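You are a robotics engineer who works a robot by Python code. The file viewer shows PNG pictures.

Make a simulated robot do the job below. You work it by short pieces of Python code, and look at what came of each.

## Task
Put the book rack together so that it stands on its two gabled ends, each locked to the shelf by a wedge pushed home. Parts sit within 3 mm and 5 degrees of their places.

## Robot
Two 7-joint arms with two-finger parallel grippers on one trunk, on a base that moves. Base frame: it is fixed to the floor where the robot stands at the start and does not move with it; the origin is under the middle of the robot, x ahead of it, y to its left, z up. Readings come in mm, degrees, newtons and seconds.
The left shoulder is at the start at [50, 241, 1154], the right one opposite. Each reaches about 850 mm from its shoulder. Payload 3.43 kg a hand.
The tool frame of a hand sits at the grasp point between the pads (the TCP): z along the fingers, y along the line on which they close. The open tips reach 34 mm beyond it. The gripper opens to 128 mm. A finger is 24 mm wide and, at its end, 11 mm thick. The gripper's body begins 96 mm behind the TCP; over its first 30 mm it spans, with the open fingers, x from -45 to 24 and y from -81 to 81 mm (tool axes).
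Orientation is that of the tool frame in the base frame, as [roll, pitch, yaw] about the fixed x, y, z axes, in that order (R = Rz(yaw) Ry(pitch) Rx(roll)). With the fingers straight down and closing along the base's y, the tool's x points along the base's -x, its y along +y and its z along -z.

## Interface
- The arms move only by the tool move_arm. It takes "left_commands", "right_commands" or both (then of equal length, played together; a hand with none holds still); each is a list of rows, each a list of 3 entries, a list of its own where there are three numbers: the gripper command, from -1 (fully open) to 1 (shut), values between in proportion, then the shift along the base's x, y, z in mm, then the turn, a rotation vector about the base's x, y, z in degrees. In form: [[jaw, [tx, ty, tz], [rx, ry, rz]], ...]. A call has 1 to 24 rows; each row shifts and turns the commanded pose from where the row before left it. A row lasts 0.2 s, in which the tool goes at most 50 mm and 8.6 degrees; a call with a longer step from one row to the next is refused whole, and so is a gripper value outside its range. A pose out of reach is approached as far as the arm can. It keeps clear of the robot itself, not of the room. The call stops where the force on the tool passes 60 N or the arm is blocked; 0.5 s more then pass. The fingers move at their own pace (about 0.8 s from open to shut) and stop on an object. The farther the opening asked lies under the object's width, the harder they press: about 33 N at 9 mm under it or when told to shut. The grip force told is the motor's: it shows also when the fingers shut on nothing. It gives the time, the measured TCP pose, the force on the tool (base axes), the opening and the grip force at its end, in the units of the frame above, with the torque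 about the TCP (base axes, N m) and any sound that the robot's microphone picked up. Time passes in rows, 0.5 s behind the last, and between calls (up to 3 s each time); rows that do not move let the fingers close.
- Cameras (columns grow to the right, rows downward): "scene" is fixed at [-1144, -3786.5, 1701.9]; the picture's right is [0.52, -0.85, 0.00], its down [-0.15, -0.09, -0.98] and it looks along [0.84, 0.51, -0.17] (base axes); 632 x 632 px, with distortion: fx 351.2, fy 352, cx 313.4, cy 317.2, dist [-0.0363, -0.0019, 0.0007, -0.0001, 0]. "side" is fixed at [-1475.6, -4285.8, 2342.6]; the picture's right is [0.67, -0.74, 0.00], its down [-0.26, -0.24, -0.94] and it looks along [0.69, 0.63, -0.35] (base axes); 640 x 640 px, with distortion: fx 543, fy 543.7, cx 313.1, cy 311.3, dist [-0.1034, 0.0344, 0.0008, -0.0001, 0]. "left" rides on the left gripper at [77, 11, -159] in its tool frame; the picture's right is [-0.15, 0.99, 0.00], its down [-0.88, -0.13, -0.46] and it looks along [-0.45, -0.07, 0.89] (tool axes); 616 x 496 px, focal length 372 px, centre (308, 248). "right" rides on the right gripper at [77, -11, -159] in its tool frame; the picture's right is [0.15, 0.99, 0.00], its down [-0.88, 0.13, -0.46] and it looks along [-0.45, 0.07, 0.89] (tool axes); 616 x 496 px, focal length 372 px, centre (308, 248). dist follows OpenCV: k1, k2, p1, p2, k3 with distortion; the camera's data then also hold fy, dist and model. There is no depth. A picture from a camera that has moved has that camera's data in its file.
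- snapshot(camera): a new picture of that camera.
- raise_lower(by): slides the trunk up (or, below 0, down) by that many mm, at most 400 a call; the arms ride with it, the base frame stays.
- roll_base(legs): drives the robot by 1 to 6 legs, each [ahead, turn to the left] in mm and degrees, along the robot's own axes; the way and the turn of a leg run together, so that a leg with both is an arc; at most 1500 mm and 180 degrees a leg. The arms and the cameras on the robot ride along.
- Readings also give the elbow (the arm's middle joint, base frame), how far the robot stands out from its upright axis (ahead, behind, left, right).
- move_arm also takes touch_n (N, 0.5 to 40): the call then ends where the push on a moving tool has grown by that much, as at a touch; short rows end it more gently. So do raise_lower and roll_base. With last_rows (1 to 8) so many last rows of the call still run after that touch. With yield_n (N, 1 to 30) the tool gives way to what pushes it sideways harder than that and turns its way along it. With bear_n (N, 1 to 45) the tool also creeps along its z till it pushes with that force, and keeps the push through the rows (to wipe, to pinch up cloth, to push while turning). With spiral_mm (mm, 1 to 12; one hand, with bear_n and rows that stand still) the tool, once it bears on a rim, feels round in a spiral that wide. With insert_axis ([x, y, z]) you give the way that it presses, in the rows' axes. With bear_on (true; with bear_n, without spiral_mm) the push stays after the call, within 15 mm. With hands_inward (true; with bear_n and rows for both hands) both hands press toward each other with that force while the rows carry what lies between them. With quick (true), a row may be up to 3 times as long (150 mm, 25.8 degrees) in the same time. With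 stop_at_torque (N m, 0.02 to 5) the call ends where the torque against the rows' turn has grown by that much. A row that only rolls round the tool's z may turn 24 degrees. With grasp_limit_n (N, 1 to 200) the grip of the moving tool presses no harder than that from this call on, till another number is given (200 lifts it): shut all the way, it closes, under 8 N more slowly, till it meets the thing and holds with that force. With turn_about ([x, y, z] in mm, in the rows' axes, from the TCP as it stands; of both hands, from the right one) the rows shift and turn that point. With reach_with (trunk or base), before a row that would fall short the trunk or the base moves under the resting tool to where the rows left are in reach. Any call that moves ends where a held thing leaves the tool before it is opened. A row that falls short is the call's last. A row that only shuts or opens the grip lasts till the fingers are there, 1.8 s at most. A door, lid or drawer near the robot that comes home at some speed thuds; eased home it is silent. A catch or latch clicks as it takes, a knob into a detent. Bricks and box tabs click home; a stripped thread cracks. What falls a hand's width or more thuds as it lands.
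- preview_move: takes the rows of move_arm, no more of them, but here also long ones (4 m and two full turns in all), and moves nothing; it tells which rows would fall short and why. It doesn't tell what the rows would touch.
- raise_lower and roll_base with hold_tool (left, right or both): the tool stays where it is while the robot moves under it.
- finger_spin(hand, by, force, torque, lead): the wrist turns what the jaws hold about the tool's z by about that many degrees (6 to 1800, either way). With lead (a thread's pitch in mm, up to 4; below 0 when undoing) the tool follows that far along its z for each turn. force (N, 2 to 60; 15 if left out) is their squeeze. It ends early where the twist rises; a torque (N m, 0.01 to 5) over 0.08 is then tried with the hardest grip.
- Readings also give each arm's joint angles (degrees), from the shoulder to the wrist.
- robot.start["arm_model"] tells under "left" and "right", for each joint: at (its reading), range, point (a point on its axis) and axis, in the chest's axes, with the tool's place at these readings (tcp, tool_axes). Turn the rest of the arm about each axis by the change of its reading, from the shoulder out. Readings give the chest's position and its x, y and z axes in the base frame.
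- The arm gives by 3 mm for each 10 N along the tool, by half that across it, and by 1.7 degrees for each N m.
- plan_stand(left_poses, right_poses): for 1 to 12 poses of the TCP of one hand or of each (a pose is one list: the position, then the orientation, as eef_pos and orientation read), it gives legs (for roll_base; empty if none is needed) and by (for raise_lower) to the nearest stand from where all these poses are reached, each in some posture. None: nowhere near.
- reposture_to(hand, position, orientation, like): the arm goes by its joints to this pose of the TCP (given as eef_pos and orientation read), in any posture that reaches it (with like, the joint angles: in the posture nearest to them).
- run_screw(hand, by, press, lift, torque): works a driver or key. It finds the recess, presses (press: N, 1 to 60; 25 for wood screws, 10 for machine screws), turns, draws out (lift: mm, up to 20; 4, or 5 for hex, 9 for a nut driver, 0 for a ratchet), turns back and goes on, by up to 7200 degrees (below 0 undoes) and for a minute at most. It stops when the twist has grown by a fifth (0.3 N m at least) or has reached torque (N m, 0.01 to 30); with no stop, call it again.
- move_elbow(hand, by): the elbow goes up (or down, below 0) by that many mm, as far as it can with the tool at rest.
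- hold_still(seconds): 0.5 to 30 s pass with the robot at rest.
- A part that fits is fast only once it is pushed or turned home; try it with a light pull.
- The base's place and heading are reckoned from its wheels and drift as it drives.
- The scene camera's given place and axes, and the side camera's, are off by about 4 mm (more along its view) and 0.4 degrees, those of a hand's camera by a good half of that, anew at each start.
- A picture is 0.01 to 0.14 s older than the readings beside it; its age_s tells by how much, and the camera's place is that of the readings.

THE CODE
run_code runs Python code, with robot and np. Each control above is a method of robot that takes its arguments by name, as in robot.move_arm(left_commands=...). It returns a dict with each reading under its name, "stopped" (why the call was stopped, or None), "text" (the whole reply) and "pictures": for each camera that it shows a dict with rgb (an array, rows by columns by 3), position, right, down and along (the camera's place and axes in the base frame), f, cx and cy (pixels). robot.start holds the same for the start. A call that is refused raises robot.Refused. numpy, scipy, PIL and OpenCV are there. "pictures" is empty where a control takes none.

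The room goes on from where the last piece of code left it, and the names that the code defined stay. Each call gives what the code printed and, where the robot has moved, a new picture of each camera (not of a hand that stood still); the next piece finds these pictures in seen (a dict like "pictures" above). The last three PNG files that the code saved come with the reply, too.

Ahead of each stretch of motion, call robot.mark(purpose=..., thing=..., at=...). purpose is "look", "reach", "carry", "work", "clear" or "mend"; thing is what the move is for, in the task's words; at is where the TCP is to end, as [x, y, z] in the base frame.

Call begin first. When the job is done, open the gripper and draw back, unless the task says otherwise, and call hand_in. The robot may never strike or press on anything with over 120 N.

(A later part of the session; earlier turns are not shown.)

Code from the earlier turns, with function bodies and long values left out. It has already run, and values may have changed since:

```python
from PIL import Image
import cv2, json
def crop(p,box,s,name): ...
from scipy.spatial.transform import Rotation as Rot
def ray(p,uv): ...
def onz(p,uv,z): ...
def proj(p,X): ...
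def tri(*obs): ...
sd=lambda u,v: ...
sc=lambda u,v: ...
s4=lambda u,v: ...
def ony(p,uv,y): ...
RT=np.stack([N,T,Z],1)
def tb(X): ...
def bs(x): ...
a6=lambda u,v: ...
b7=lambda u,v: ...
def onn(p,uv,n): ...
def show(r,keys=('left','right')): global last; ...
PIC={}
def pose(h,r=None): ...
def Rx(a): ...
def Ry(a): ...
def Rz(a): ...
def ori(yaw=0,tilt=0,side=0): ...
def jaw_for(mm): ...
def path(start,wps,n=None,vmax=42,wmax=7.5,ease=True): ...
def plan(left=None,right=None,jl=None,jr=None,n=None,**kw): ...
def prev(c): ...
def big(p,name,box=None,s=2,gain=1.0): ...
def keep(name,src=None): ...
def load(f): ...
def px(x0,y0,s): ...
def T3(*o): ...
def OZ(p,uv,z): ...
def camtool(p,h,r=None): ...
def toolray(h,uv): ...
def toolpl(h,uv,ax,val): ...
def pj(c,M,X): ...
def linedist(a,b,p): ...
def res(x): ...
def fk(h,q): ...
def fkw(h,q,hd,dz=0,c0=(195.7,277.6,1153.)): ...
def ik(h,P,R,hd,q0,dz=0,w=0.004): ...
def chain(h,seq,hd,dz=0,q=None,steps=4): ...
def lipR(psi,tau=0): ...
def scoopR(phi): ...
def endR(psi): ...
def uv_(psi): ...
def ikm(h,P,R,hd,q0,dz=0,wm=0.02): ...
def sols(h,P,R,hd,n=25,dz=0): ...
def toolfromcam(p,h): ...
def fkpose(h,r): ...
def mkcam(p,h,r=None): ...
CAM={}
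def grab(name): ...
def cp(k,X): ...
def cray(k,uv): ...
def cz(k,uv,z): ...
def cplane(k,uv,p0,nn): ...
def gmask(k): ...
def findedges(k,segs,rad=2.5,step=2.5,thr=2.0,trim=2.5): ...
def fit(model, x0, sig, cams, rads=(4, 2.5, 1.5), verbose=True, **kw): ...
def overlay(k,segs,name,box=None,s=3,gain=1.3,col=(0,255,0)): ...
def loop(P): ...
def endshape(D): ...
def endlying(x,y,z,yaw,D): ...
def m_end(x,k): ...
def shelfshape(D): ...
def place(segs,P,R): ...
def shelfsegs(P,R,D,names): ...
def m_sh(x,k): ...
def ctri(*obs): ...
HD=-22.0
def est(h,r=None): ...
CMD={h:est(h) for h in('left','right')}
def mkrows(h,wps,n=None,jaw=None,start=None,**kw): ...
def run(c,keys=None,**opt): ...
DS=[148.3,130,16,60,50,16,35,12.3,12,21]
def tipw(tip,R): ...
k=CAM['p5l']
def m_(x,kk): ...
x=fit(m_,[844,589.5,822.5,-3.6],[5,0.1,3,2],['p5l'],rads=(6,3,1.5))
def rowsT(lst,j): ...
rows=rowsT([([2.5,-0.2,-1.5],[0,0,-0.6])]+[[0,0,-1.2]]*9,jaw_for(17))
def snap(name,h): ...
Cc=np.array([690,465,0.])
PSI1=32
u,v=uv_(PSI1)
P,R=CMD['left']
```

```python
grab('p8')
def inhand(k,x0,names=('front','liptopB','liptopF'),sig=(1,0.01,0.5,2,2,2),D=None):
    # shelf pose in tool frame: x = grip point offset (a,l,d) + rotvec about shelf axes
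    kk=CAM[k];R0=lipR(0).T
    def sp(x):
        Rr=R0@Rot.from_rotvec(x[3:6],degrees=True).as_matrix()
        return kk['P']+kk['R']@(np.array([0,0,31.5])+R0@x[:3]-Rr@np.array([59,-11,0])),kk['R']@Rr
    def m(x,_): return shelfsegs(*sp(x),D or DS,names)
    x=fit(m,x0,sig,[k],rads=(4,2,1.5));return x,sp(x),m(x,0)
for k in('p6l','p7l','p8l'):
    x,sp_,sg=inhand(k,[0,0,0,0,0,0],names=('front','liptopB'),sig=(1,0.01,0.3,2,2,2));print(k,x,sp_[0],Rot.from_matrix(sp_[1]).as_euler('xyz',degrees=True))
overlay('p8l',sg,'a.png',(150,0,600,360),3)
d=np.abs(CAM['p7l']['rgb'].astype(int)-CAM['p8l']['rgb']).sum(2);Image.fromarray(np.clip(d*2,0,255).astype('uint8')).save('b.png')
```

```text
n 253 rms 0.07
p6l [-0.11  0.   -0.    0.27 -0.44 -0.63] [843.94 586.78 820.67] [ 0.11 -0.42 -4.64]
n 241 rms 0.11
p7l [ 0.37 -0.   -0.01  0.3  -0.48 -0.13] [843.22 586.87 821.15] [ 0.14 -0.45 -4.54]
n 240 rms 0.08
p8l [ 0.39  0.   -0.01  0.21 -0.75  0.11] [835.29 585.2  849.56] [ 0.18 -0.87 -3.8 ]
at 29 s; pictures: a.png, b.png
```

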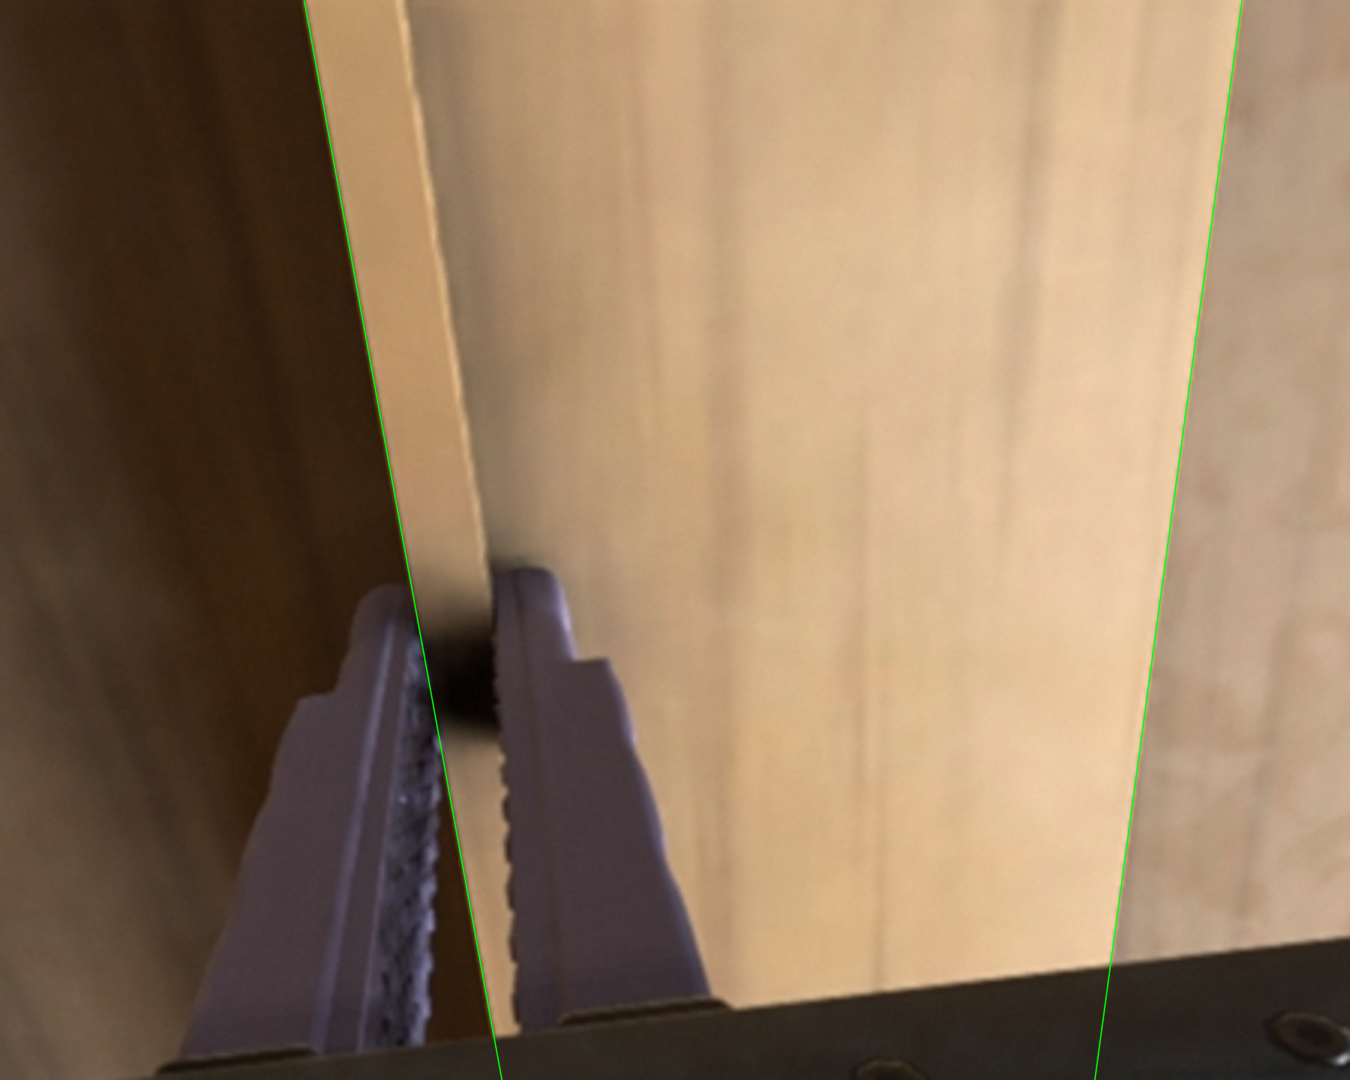

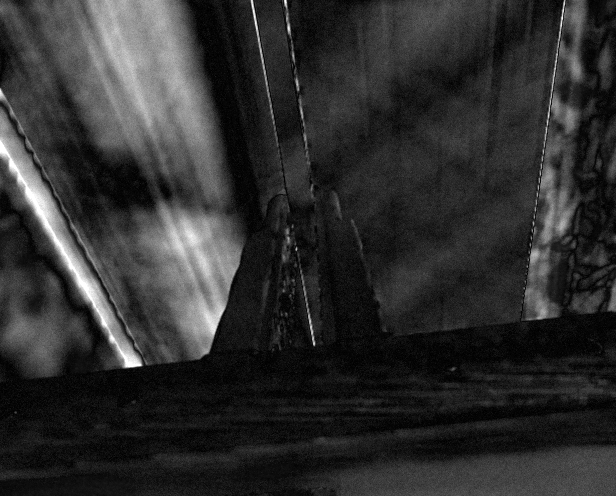

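```python
Pl=Cc+59*v-11*u+[0,0,904.5]
Rl=Rot.from_rotvec(u*0.45,degrees=True).as_matrix()@lipR(PSI1)
r=run(plan(left=[(Pl,Rl)],jl=1,vmax=30,wmax=5))
qa=np.array(last['right_joint angles'])
for tgt,Rr in [([650,-60,1040],scoopR(35)),([640,-100,1020],Rz(-15)@scoopR(35)),([680,20,1020],scoopR(30))]:
    qb,e,m=ik('right',np.array(tgt,float),Rr,HD,np.array([65,25,-80,100,10,-55,-20.]));print(tgt,qb,e)
    for s in np.linspace(0,1,7):
        p,Rq,pts=fkw('right',qa+(qb-qa)*s,HD);print('   ',p.round(),Rq[:,2],'elb',pts[3].round())
```

```text
stopped: None t 31.8
left tb [743.5 488.2 903. ] x [ 0.53 -0.85 -0.  ] y [-0.85 -0.53  0.01] z [-0.01 -0.   -1.  ] F [ 0.5  0.7 -5.5] Tq [ 0.04 -0.3   0.01] open 11.8 ff 33.0 J [94.4, 73.7, -98.2, 102.9, -89.1, 86.1, -6.6]
  est [743.33 488.41 902.96] cmd-est [ 2.54 -1.47  1.54] [-0.08 -0.24  0.01]
[650, -60, 1040] [ 75.58  53.94 -68.8  124.33  47.14 -64.88 -38.38] 0.00298517601628521
    [ 594. -258. 1018.] [ 0.36 -0.22 -0.91] elb [ 222. -218. 1318.]
    [ 582. -276. 1076.] [ 0.7   0.   -0.72] elb [ 127. -235. 1305.]
    [ 579. -303. 1140.] [ 0.95  0.01 -0.32] elb [  62. -246. 1250.]
    [ 578. -332. 1166.] [ 0.99 -0.16 -0.01] elb [  47. -256. 1178.]
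    [ 607. -315. 1136.] [ 0.95 -0.3  -0.01] elb [  82. -265. 1116.]
    [ 654. -210. 1086.] [ 0.95 -0.21 -0.25] elb [ 155. -269. 1090.]
    [ 650.  -60. 1040.] [ 0.82 -0.   -0.57] elb [ 241. -259. 1111.]
[640, -100, 1020] [ 74.32  53.55 -71.68 125.85  36.3  -74.82 -24.07] 0.00024308894685769503
    [ 594. -258. 1018.] [ 0.36 -0.22 -0.91] elb [ 222. -218. 1318.]
    [ 584. -280. 1074.] [ 0.7  -0.02 -0.71] elb [ 127. -235. 1304.]
    [ 579. -311. 1134.] [ 0.95 -0.03 -0.3 ] elb [  63. -246. 1249.]
    [ 575. -344. 1156.] [ 0.97 -0.22  0.  ] elb [  47. -256. 1176.]
    [ 599. -329. 1121.] [ 0.92 -0.39 -0.02] elb [  83. -265. 1114.]
    [ 641. -234. 1066.] [ 0.9  -0.35 -0.27] elb [ 156. -268. 1086.]
    [ 640. -100. 1020.] [ 0.79 -0.21 -0.57] elb [ 242. -258. 1105.]
[680, 20, 1020] [ 73.98  39.57 -75.61 123.37  29.14 -69.82 -25.26] 0.00018822449391457685
    [ 594. -258. 1018.] [ 0.36 -0.22 -0.91] elb [ 222. -218. 1318.]
    [ 576. -291. 1062.] [ 0.7  -0.02 -0.72] elb [ 121. -240. 1294.]
    [ 574. -317. 1104.] [ 0.95 -0.01 -0.32] elb [  60. -253. 1224.]
    [ 589. -327. 1113.] [ 0.99 -0.17 -0.02] elb [  58. -260. 1139.]
    [ 638. -277. 1085.] [ 0.96 -0.27 -0.01] elb [ 114. -263. 1073.]
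    [ 691. -141. 1052.] [ 0.96 -0.16 -0.22] elb [ 209. -253. 1053.]
    [ 680.   20. 1020.] [ 0.87 -0.   -0.5 ] elb [ 308. -225. 1088.]
at 32 s; pictures: scene, left, side
```

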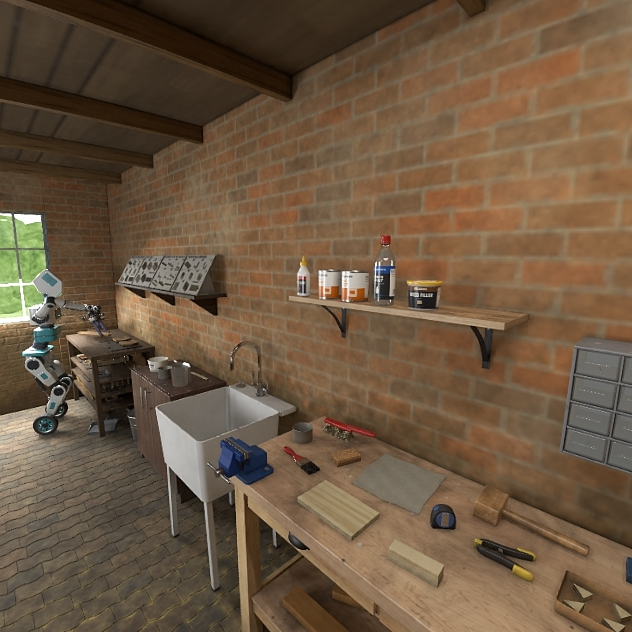

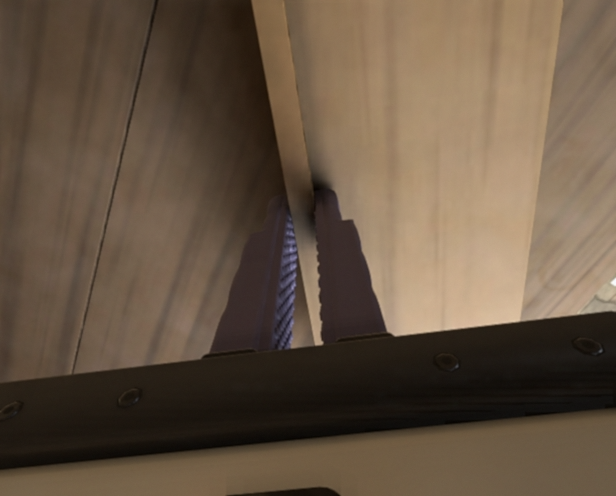

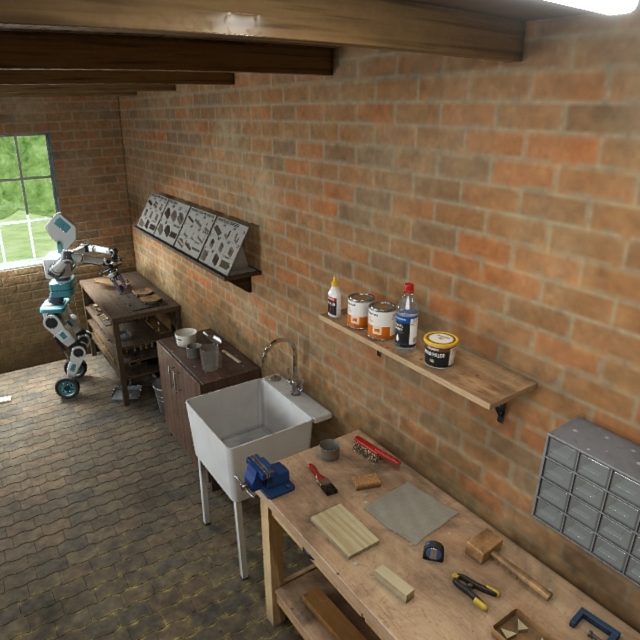

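```python
grab('p9')
def tob(P,R): return bs(P).round(1).tolist(),Rot.from_matrix(RT@R).as_euler('xyz',degrees=True).round(2).tolist()
tgt=np.array([690,45,1000.]);Rr=scoopR(32)
qb,e,m=ik('right',tgt,Rr,HD,np.array([62,25,-72,110,15,-60,-22.]));print(qb,e)
robot.mark(purpose='reach',thing='gabled end',at=bs([785,78,880]).round().tolist())
p_,o_=tob(tgt,Rr)
r=robot.reposture_to(hand='right',position=p_,orientation=o_,like=qb.round(1).tolist());show(r);CMD['right']=est('right');print(CMD['right'][0],tb(r['chest position']))
```

```text
[ 68.02  32.76 -71.9  120.06  26.32 -74.05 -28.27] 0.00011888577093857217
stopped: None t 35.9
left tb [743.7 488.3 902.9] x [ 0.53 -0.85 -0.  ] y [-0.85 -0.53  0.01] z [-0.01 -0.   -1.  ] F [ 0.3  0.5 -5.4] Tq [ 0.11 -0.33  0.04] open 11.8 ff 33.7 J [94.3, 73.7, -98.2, 102.9, -89.2, 85.9, -6.6]
right tb [ 691.    45.1 1000. ] x [-0. -1.  0.] y [-0.53 -0.   -0.85] z [ 0.85 -0.   -0.53] F [-1.6  0.2 -0.1] Tq [ 0.01  0.01 -0.02] open 128.0 ff 0.1 J [66.9, 32.1, -71.4, 119.9, 25.2, -74.1, -28.8]
[ 690.67   45.48 1000.2 ] [ 196.61  278.13 1155.8 ]
at 36 s; pictures: scene, right, side
```

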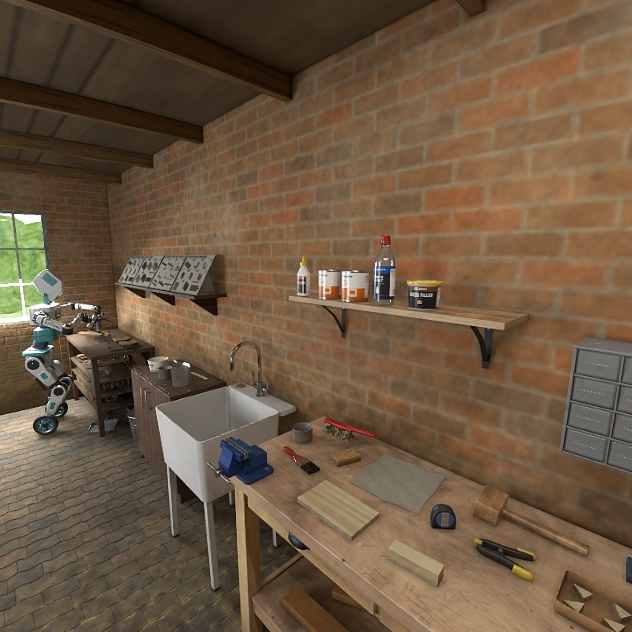

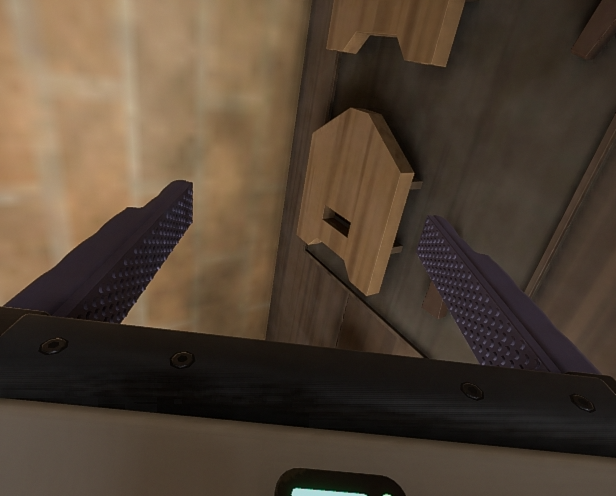

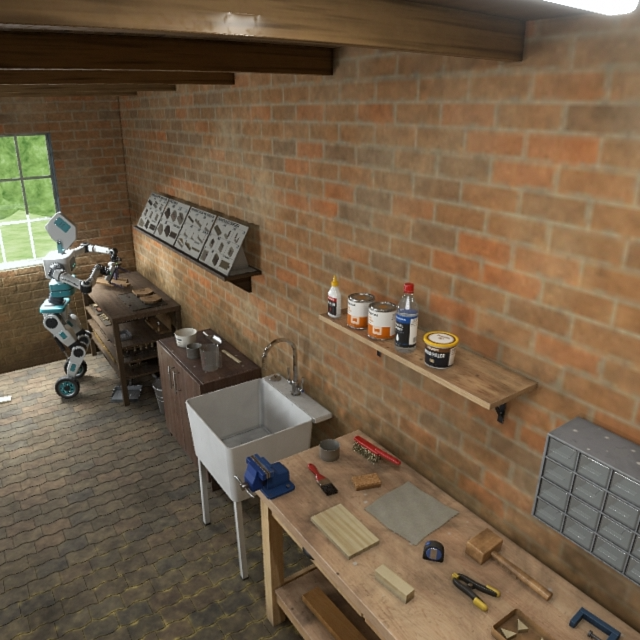

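```python
PIC['p10r']=seen['right'];CAM['p10r']=mkcam(seen['right'],'right',last)
DE=[150,175.5,135.5,28,51,45,63.7,30,57.8,18]
def endsegs(P,R,D,top=range(10),mort=range(4),bot=(),vert=(),th=16,mortb=()):
    # local: x across, y = up from the feet, z out of the top face
    o,m=endshape(D);f=lambda q,d=0:np.array(P)+R@np.array([q[0],q[1],d])
    return [(f(o[i]),f(o[(i+1)%10])) for i in top]+[(f(m[i]),f(m[(i+1)%4])) for i in mort]+[(f(o[i],-th),f(o[(i+1)%10],-th)) for i in bot]+[(f(o[i]),f(o[i],-th)) for i in vert]+[(f(m[i],-th),f(m[(i+1)%4],-th)) for i in mortb]
def lyingR(yaw): return Rz(yaw+180)
k=CAM['p10r']
print([cz(k,q,839) for q in[(296,234),(365,295),(400,173),(312,133)]],[cz(k,q,839) for q in[(327,50),(432,63)]])
print(cz(CAM['p3r'],(591,259),839),cz(CAM['p3r'],(612,173),839))
def m2(x,kk):
    z=x[0];e1=(np.array([x[1],x[2],z]),lyingR(x[3]));e2=(np.array([x[4],x[5],z]),lyingR(x[6]))
    if kk=='p10r': return endsegs(*e1,DE,top=(0,1,2,3,4,9,8),bot=(5,6,7),th=x[7])+endsegs(*e2,DE,top=(0,2,4,9),mort=(),bot=(5,),th=x[7])
    if kk=='p3l': return endsegs(*e1,DE,top=(0,5,6,7,8,9))
    if kk=='p3r': return endsegs(*e2,DE,top=(0,9),bot=(5,),th=x[7])
x2=fit(m2,[839,868,176.5,-0.9,866.5,-47.5,-0.9,16],[3,4,4,1,4,4,1,1],['p10r','p3l','p3r'],rads=(4,3,2,1.5));print(x2)
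overlay('p10r',m2(x2,'p10r'),'a.png',(270,0,490,330),4,1.8)
big(k,'b.png',(360,150,460,330),8,2.5)
```

```text
[array([944.99, 178.16, 839.  ]), array([795.56, 180.96, 839.  ]), array([791.75,  45.05, 839.  ]), array([942.83,  42.9 , 839.  ])] [array([937.87, -46.19, 839.  ]), array([788.76, -45.49, 839.  ])]
[936.5  -49.68 839.  ] [792.92 -46.64 839.  ]
n 644 rms 0.41
[841.94 866.1  177.01  -1.1  861.53 -45.3   -1.    17.59]
at 36 s; pictures: a.png, b.png
```

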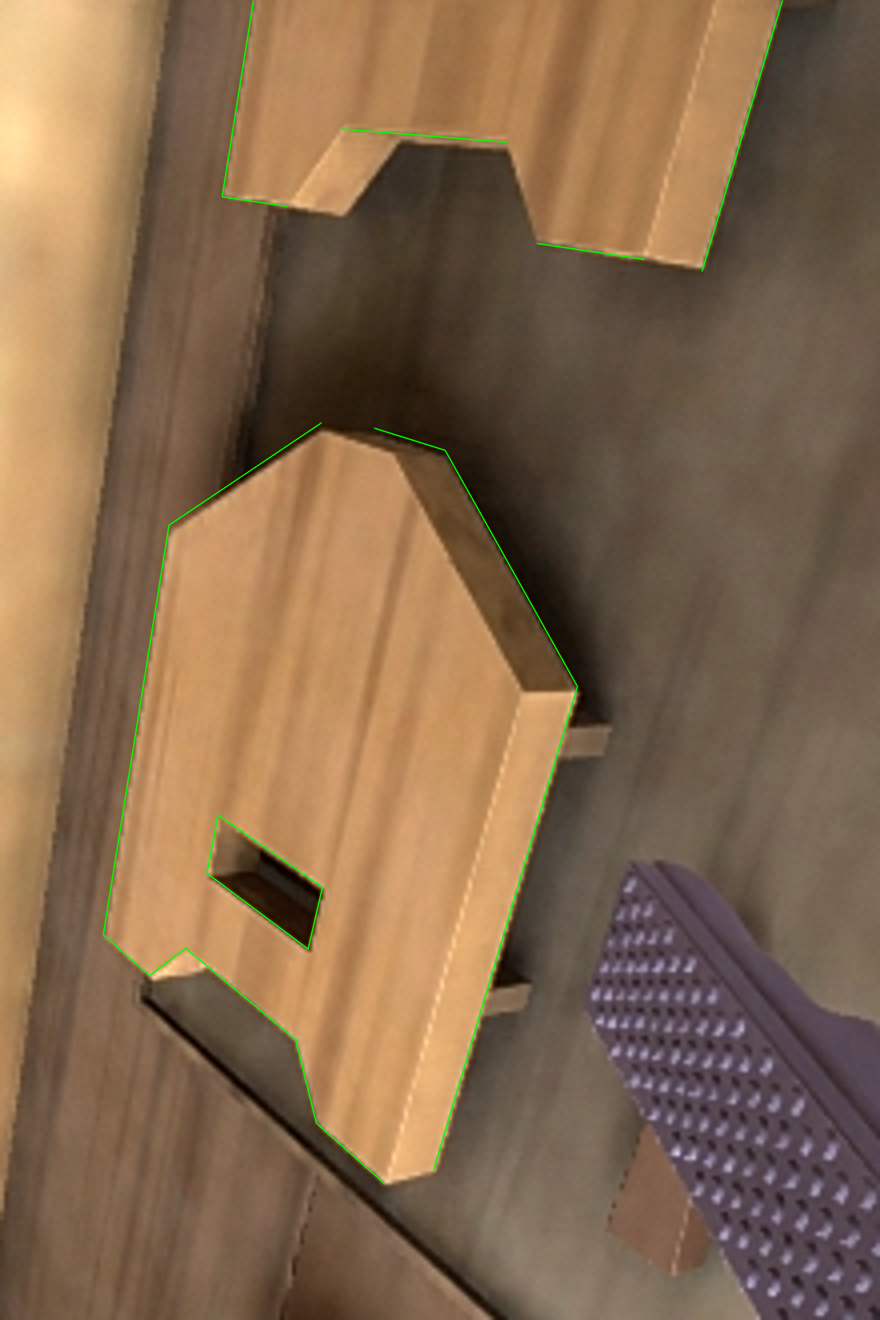

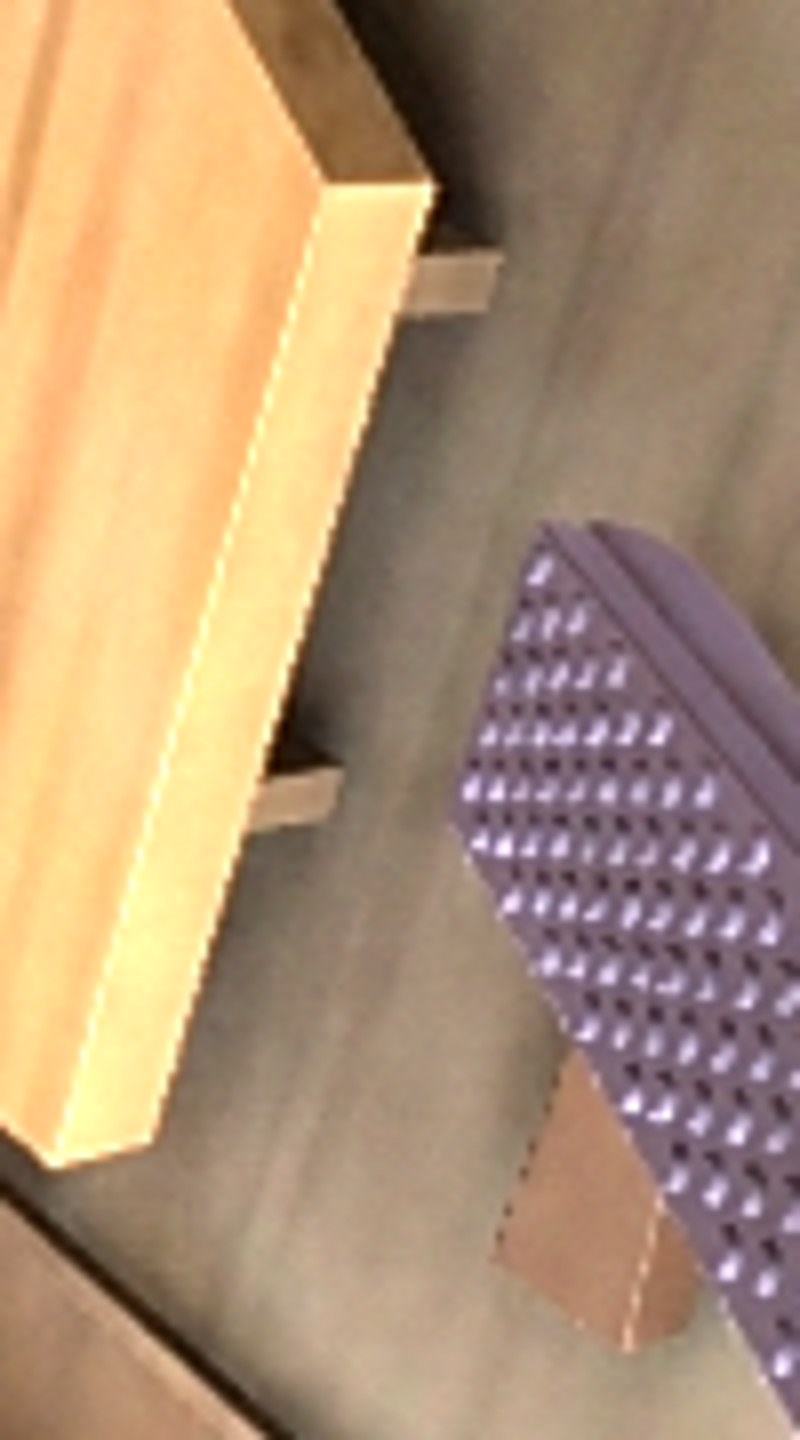

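```python
def m3(x,kk):
    z=x[0];e1=(np.array([x[1],x[2],z]),lyingR(x[3]));e2=(np.array([x[4],x[5],z]),lyingR(x[6]));D=list(DE);D[1]=x[8];D[2]=x[9]
    if kk=='p10r': return endsegs(*e1,D,top=(0,1,2,3,4,9,8,7),bot=(5,6),th=x[7])+endsegs(*e2,D,top=(0,4,9),mort=(),bot=(5,2),th=x[7])
x3=fit(m3,[839,869.5,180,-1,864,-45.5,-1,16,175,135],[2,4,4,1,4,4,1,1,1,1],['p10r'],rads=(3,2,1.5));print(x3)
overlay('p10r',m3(x3,'p10r'),'a.png',(270,0,490,330),4,1.8)
b8=px(360,150,8);e1P=np.array([x3[1],x3[2],x3[0]]);e1R=lyingR(x3[3]);nn=e1R[:,0];p0=e1P+75*nn
for nm,q in dict(top=(322,183),bot=(437,184),b1a=(503,250),b1b=(490,310),b2a=(343,767),b2b=(331,821),ftop=(52,1168),fbot=(155,1141)).items():
    X=cplane(k,b8(*q),p0,nn);print(nm,X,e1R.T@(X-e1P))
print('w1 head',cz(k,b8(493,1258),817),cz(k,b8(630,1353),817),cz(k,b8(572,1050),817),cz(k,b8(692,1322),806))
print('rim',cz(k,(527,290),811),cz(k,(612,130),811))
w3=px(480,45,10)
print('w2',[cz(CAM['p3r'],w3(*q),817) for q in[(232,272),(172,505),(1105,370),(1160,295),(1172,238)]],[cz(CAM['p3r'],w3(*q),805.5) for q in[(1115,172),(205,208),(130,430)]])
```

```text
n 286 rms 0.14
[840.51 866.78 178.39  -1.05 862.96 -45.59  -1.12  17.88 175.16 135.16]
top [789.31  44.13 841.42] [ 75.   135.65   0.91]
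bot [789.32  44.58 822.5 ] [ 75.   135.2  -18.01]
b1a [789.47  53.   807.51] [ 75.   126.78 -33.  ]
b1b [789.61  60.6  806.49] [ 75.   119.18 -34.02]
b2a [790.76 123.32 807.36] [ 75.    56.45 -33.15]
b2b [790.91 131.54 806.41] [ 75.    48.23 -34.1 ]
ftop [791.78 179.44 840.48] [75.    0.32 -0.03]
fbot [791.78 179.28 821.98] [ 75.     0.48 -18.53]
w1 head [740.09 164.29 817.  ] [718.91 163.26 817.  ] [739.24 133.67 817.  ] [719.2  161.95 806.  ]
rim [663.73  96.81 811.  ] [660.29 -22.37 811.  ]
w2 [array([ 664.68, -130.02,  817.  ]), array([ 684.51, -135.69,  817.  ]), array([700.88, -65.18, 817.  ]), array([695.39, -61.88, 817.  ]), array([690.44, -61.57, 817.  ])] [array([690.54, -61.47, 805.5 ]), array([ 665.14, -129.36,  805.5 ]), array([ 683.5 , -136.38,  805.5 ])]
at 36 s; pictures: a.png
```

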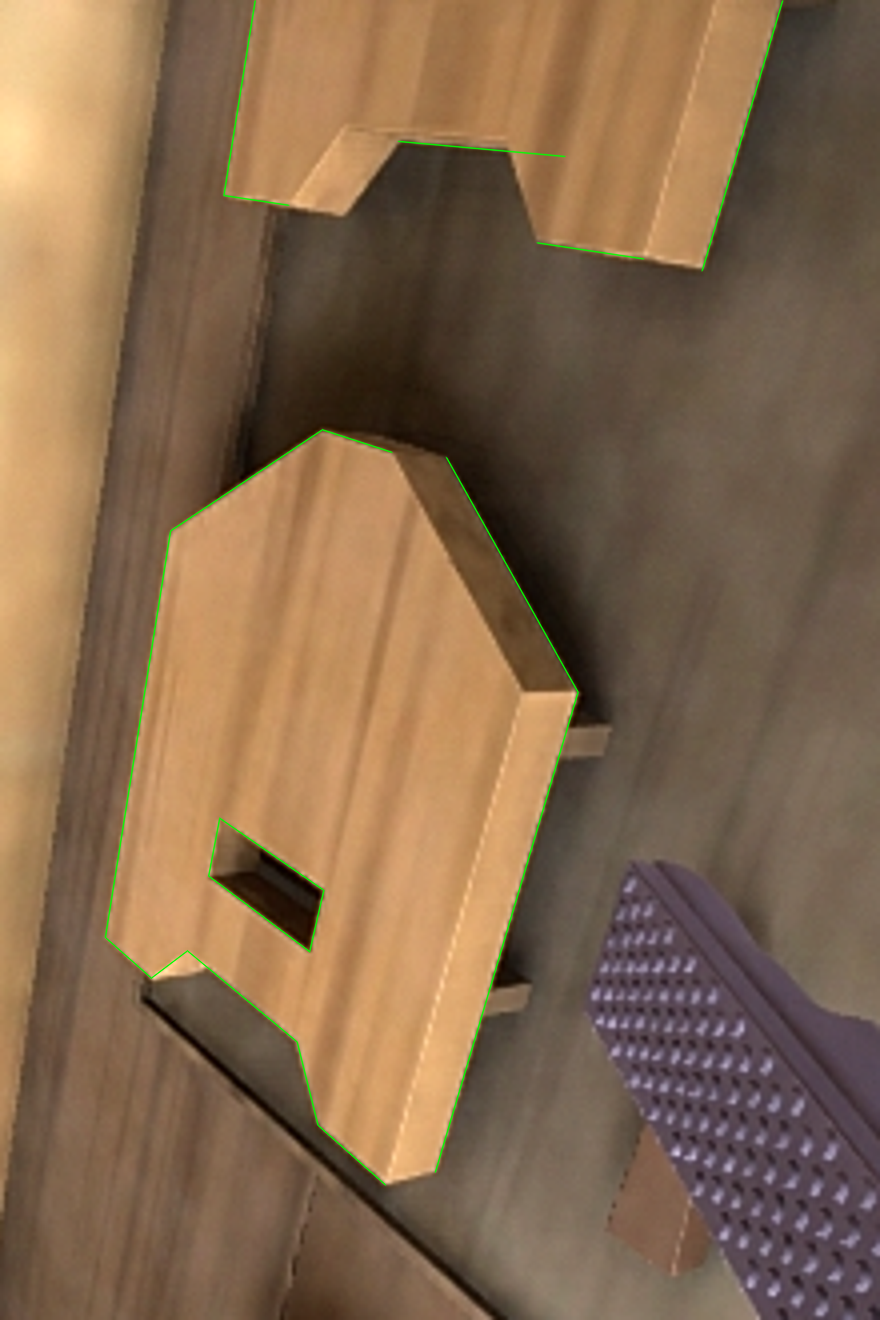

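```python
DE=[150,175,135,28,51,45,63.5,30,58,18]
def scoop_pose(tipn,t,ztip,phi,yaw):
    R=Rz(yaw)@scoopR(phi);return np.array([tipn,t,ztip])-R@np.array([0,74.5,31.5]),R
wa=scoop_pose(768,76.5,850,14,-1.05);wb=scoop_pose(778,76.5,816,10.5,-1.05)
c=plan(right=[wa,wb],vmax=30);prev(c)
r=run(c);print(tb(r['right_elbow']))
```

```text
every row is in reach
stopped: None t 37.8
right tb [759.3  78.5 895.3] x [-0.01 -1.   -0.01] y [-0.19  0.01 -0.98] z [ 0.98 -0.01 -0.19] F [-0.4 -0.5  1.1] Tq [ 0.03  0.05 -0.02] open 127.8 ff 0.0 J [46.4, 21.0, -76.9, 96.1, -26.5, -49.6, -8.5]
  est [759.73  77.87 895.2 ] cmd-est [ 0.87 -1.05 -0.21] [-0.29 -0.37 -0.26]
[ 315.93 -131.29  952.3 ]
at 38 s; pictures: scene, right, side
```

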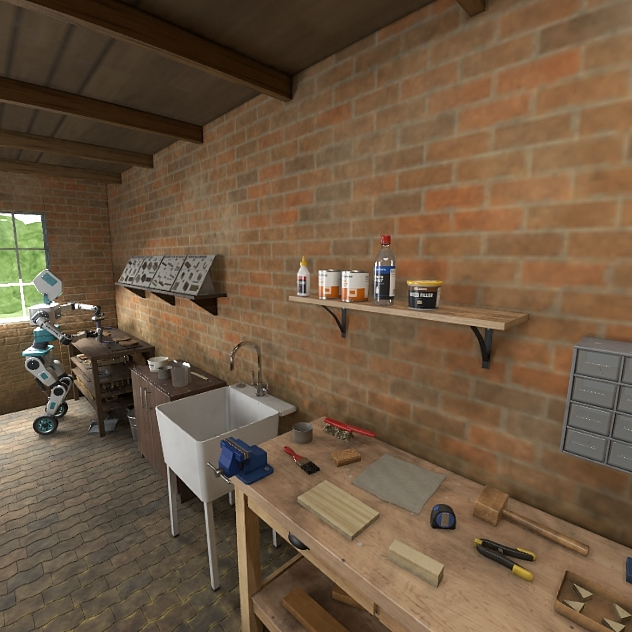

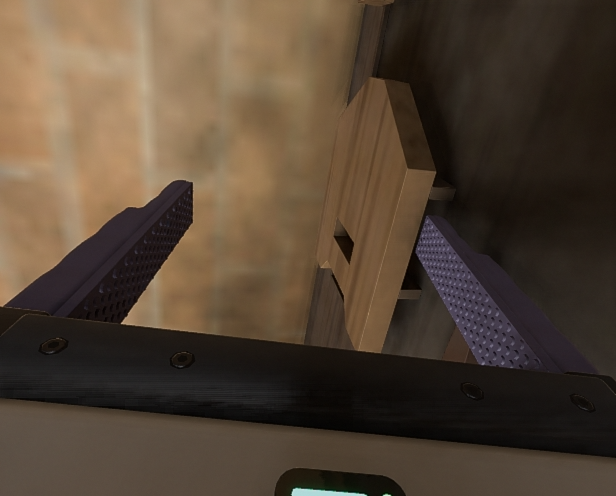

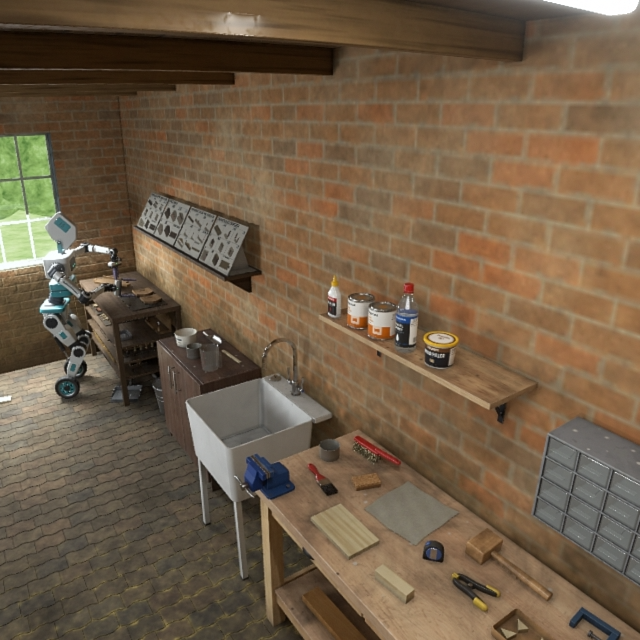

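```python
PIC['p11r']=seen['right'];k=CAM['p11r']=mkcam(seen['right'],'right',last)
def m4(x,kk):
    e1=(np.array([x[1],x[2],x[0]]),lyingR(x[3]))
    if kk=='p10r': return endsegs(*e1,DE,top=(0,1,2,3,4,9,8,7),bot=(5,6),th=x[4])
    return endsegs(*e1,DE,top=(3,4,9,8,7,6,5),bot=(5,6),vert=(6,),th=x[4])
x4=fit(m4,[840.5,866.8,178.4,-1.05,18],[3,4,4,1,1],['p11r'],rads=(5,3,2,1.5));print(x4)
print(fit(m4,x4,[3,4,4,1,1],['p11r','p10r'],rads=(3,2,1.5)))
overlay('p11r',m4(x4,'p11r'),'a.png',(300,60,520,380),4,2)
e1P=np.array([x4[1],x4[2],x4[0]]);e1R=lyingR(x4[3]);nn=e1R[:,0];p0=e1P+75*nn
for q in[(455,189),(451,200),(420,290),(417,298)]: X=cplane(k,q,p0,nn);print(X,e1R.T@(X-e1P))
P,R=k['P'],k['R'];print('finger tip corners',P+R@[12,64,31.5],P+R@[-12,64,31.5],P+R@[0,74.5,31.5])
print('wedge',cz(k,(443,358),818),cz(k,(457,330),818))
```

```text
n 339 rms 0.35
[839.71 867.43 177.76  -1.17  18.  ]
n 546 rms 0.35
[839.5  867.96 178.23  -1.07  18.27]
[789.87  53.37 806.73] [ 75.   125.95 -32.98]
[790.01  60.15 806.92] [ 75.   119.17 -32.79]
[791.31 123.68 807.39] [ 75.    55.63 -32.32]
[791.44 130.14 807.62] [ 75.    49.16 -32.09]
finger tip corners [778.71  65.99 826.51] [779.03  89.98 826.62] [776.9   78.06 816.25]
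wedge [737.53 132.16 818.  ] [735.5  111.48 818.  ]
at 38 s; pictures: a.png
```

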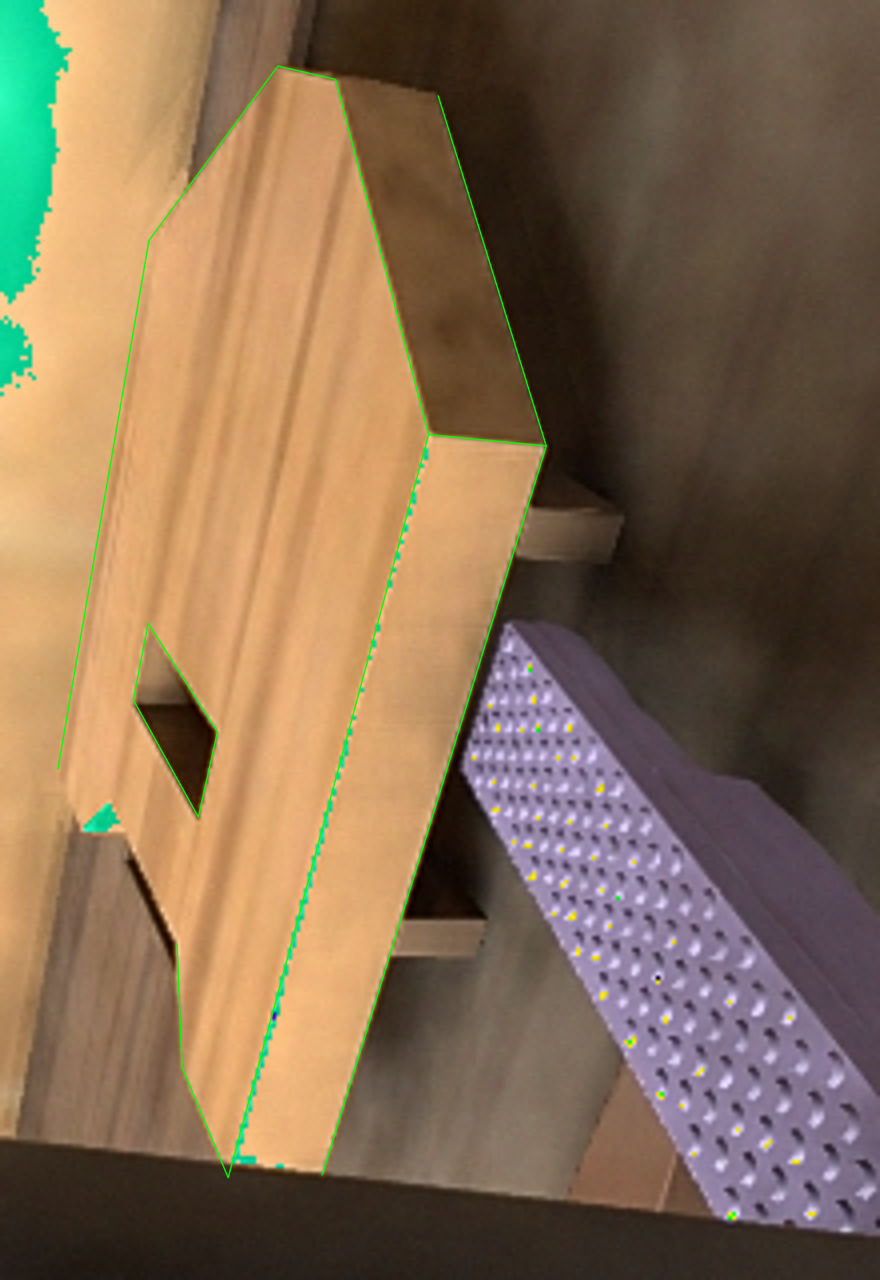

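```python
def overlay(k,segs,name,box=None,s=3,gain=1.3,col=(0,255,0)):
    k=CAM[k] if isinstance(k,str) else k
    box=box or (0,0,616,400)
    im=np.array(Image.fromarray(np.clip(k['rgb']*float(gain),0,255).astype('uint8')).crop(box).resize(((box[2]-box[0])*s,(box[3]-box[1])*s),Image.BICUBIC))
    for a,b in segs:
        if min((np.array(a)-k['c'])@k['M'][:,2],(np.array(b)-k['c'])@k['M'][:,2])<10: continue
        q=(cp(k,[a,b])-box[:2])*s-0.5
        cv2.line(im,tuple((q[0]*16).round().astype(int).tolist()),tuple((q[1]*16).round().astype(int).tolist()),col,1,cv2.LINE_AA,4)
    Image.fromarray(im).save(name)
def big(p,name,box=None,s=2,gain=1.0):
    im=Image.fromarray(np.clip(p['rgb']*float(gain),0,255).astype('uint8'))
    if box: im=im.crop(box)
    im.resize((im.width*s,im.height*s),Image.BICUBIC).save(name)
CMD['right']=(k['P'],k['R'])
w=scoop_pose(782,76.2,811.5,9.6,-1.1)
c=plan(right=[w],n=2,ease=False)
c['right_commands']+=rowsT([[0,0,-1.2]]*9,-1)
r=run(c,touch_n=2.5)
P,R=est('right');print('tip',P+R@[0,74.5,31.5])
```

```text
stopped: stopped in row 2 (right hand): the force on the tool changed by as much as was asked; the commanded pose now lies on the row's line, as far along as the tool got t 38.7
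right tb [759.5  78.5 895.4] x [-0.02 -1.   -0.  ] y [-0.18  0.01 -0.98] z [ 0.98 -0.02 -0.18] F [-0.5  1.1  2.4] Tq [ 0.04  0.04 -0.01] open 127.8 ff 0.0 J [46.3, 20.8, -76.8, 96.1, -26.8, -49.8, -8.6]
  est [759.98  78.35 895.75] cmd-est [0. 0. 0.] [0. 0. 0.]
["stopped in row 2 (right hand): the force on the tool changed by as much as was asked; the commanded pose now lies on the row's line, as far along as the tool got"]
tip [777.2   78.3  816.72]
at 39 s; pictures: scene, side
```

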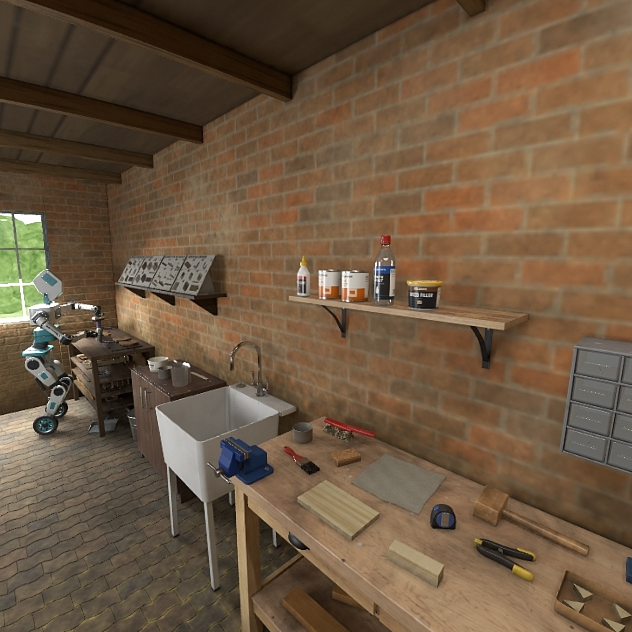

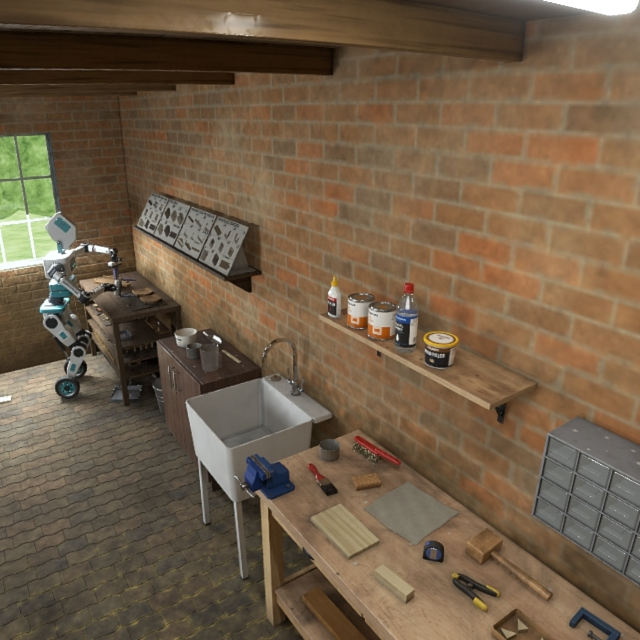

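```python
r=robot.hold_still(seconds=1.5);show(r)
k=snap('p12','right');big(k,'a.png',(400,180,616,390),5,2.5)
sp=robot.snapshot(camera='side')['pictures']['side'];crop(sp,(70,230,180,330),9,'b.png')
```

```text
stopped: None t 40.2
left tb [743.9 488.7 903. ] x [ 0.53 -0.85 -0.  ] y [-0.85 -0.53  0.01] z [-0.01 -0.   -1.  ] F [-0.1  0.1 -5.4] Tq [ 0.1  -0.34  0.01] open 11.8 ff 33.0 J [94.3, 73.7, -98.2, 102.8, -89.2, 86.0, -6.7]
right tb [759.   78.2 895.6] x [-0.02 -1.    0.  ] y [-0.18  0.   -0.98] z [ 0.98 -0.02 -0.18] F [0.1 1.2 2.9] Tq [ 0.07 -0.02 -0.05] open 127.7 ff 0.1 J [46.1, 20.8, -76.8, 96.1, -27.5, -49.8, -8.4]
at 40 s; pictures: scene, side, a.png, b.png
```

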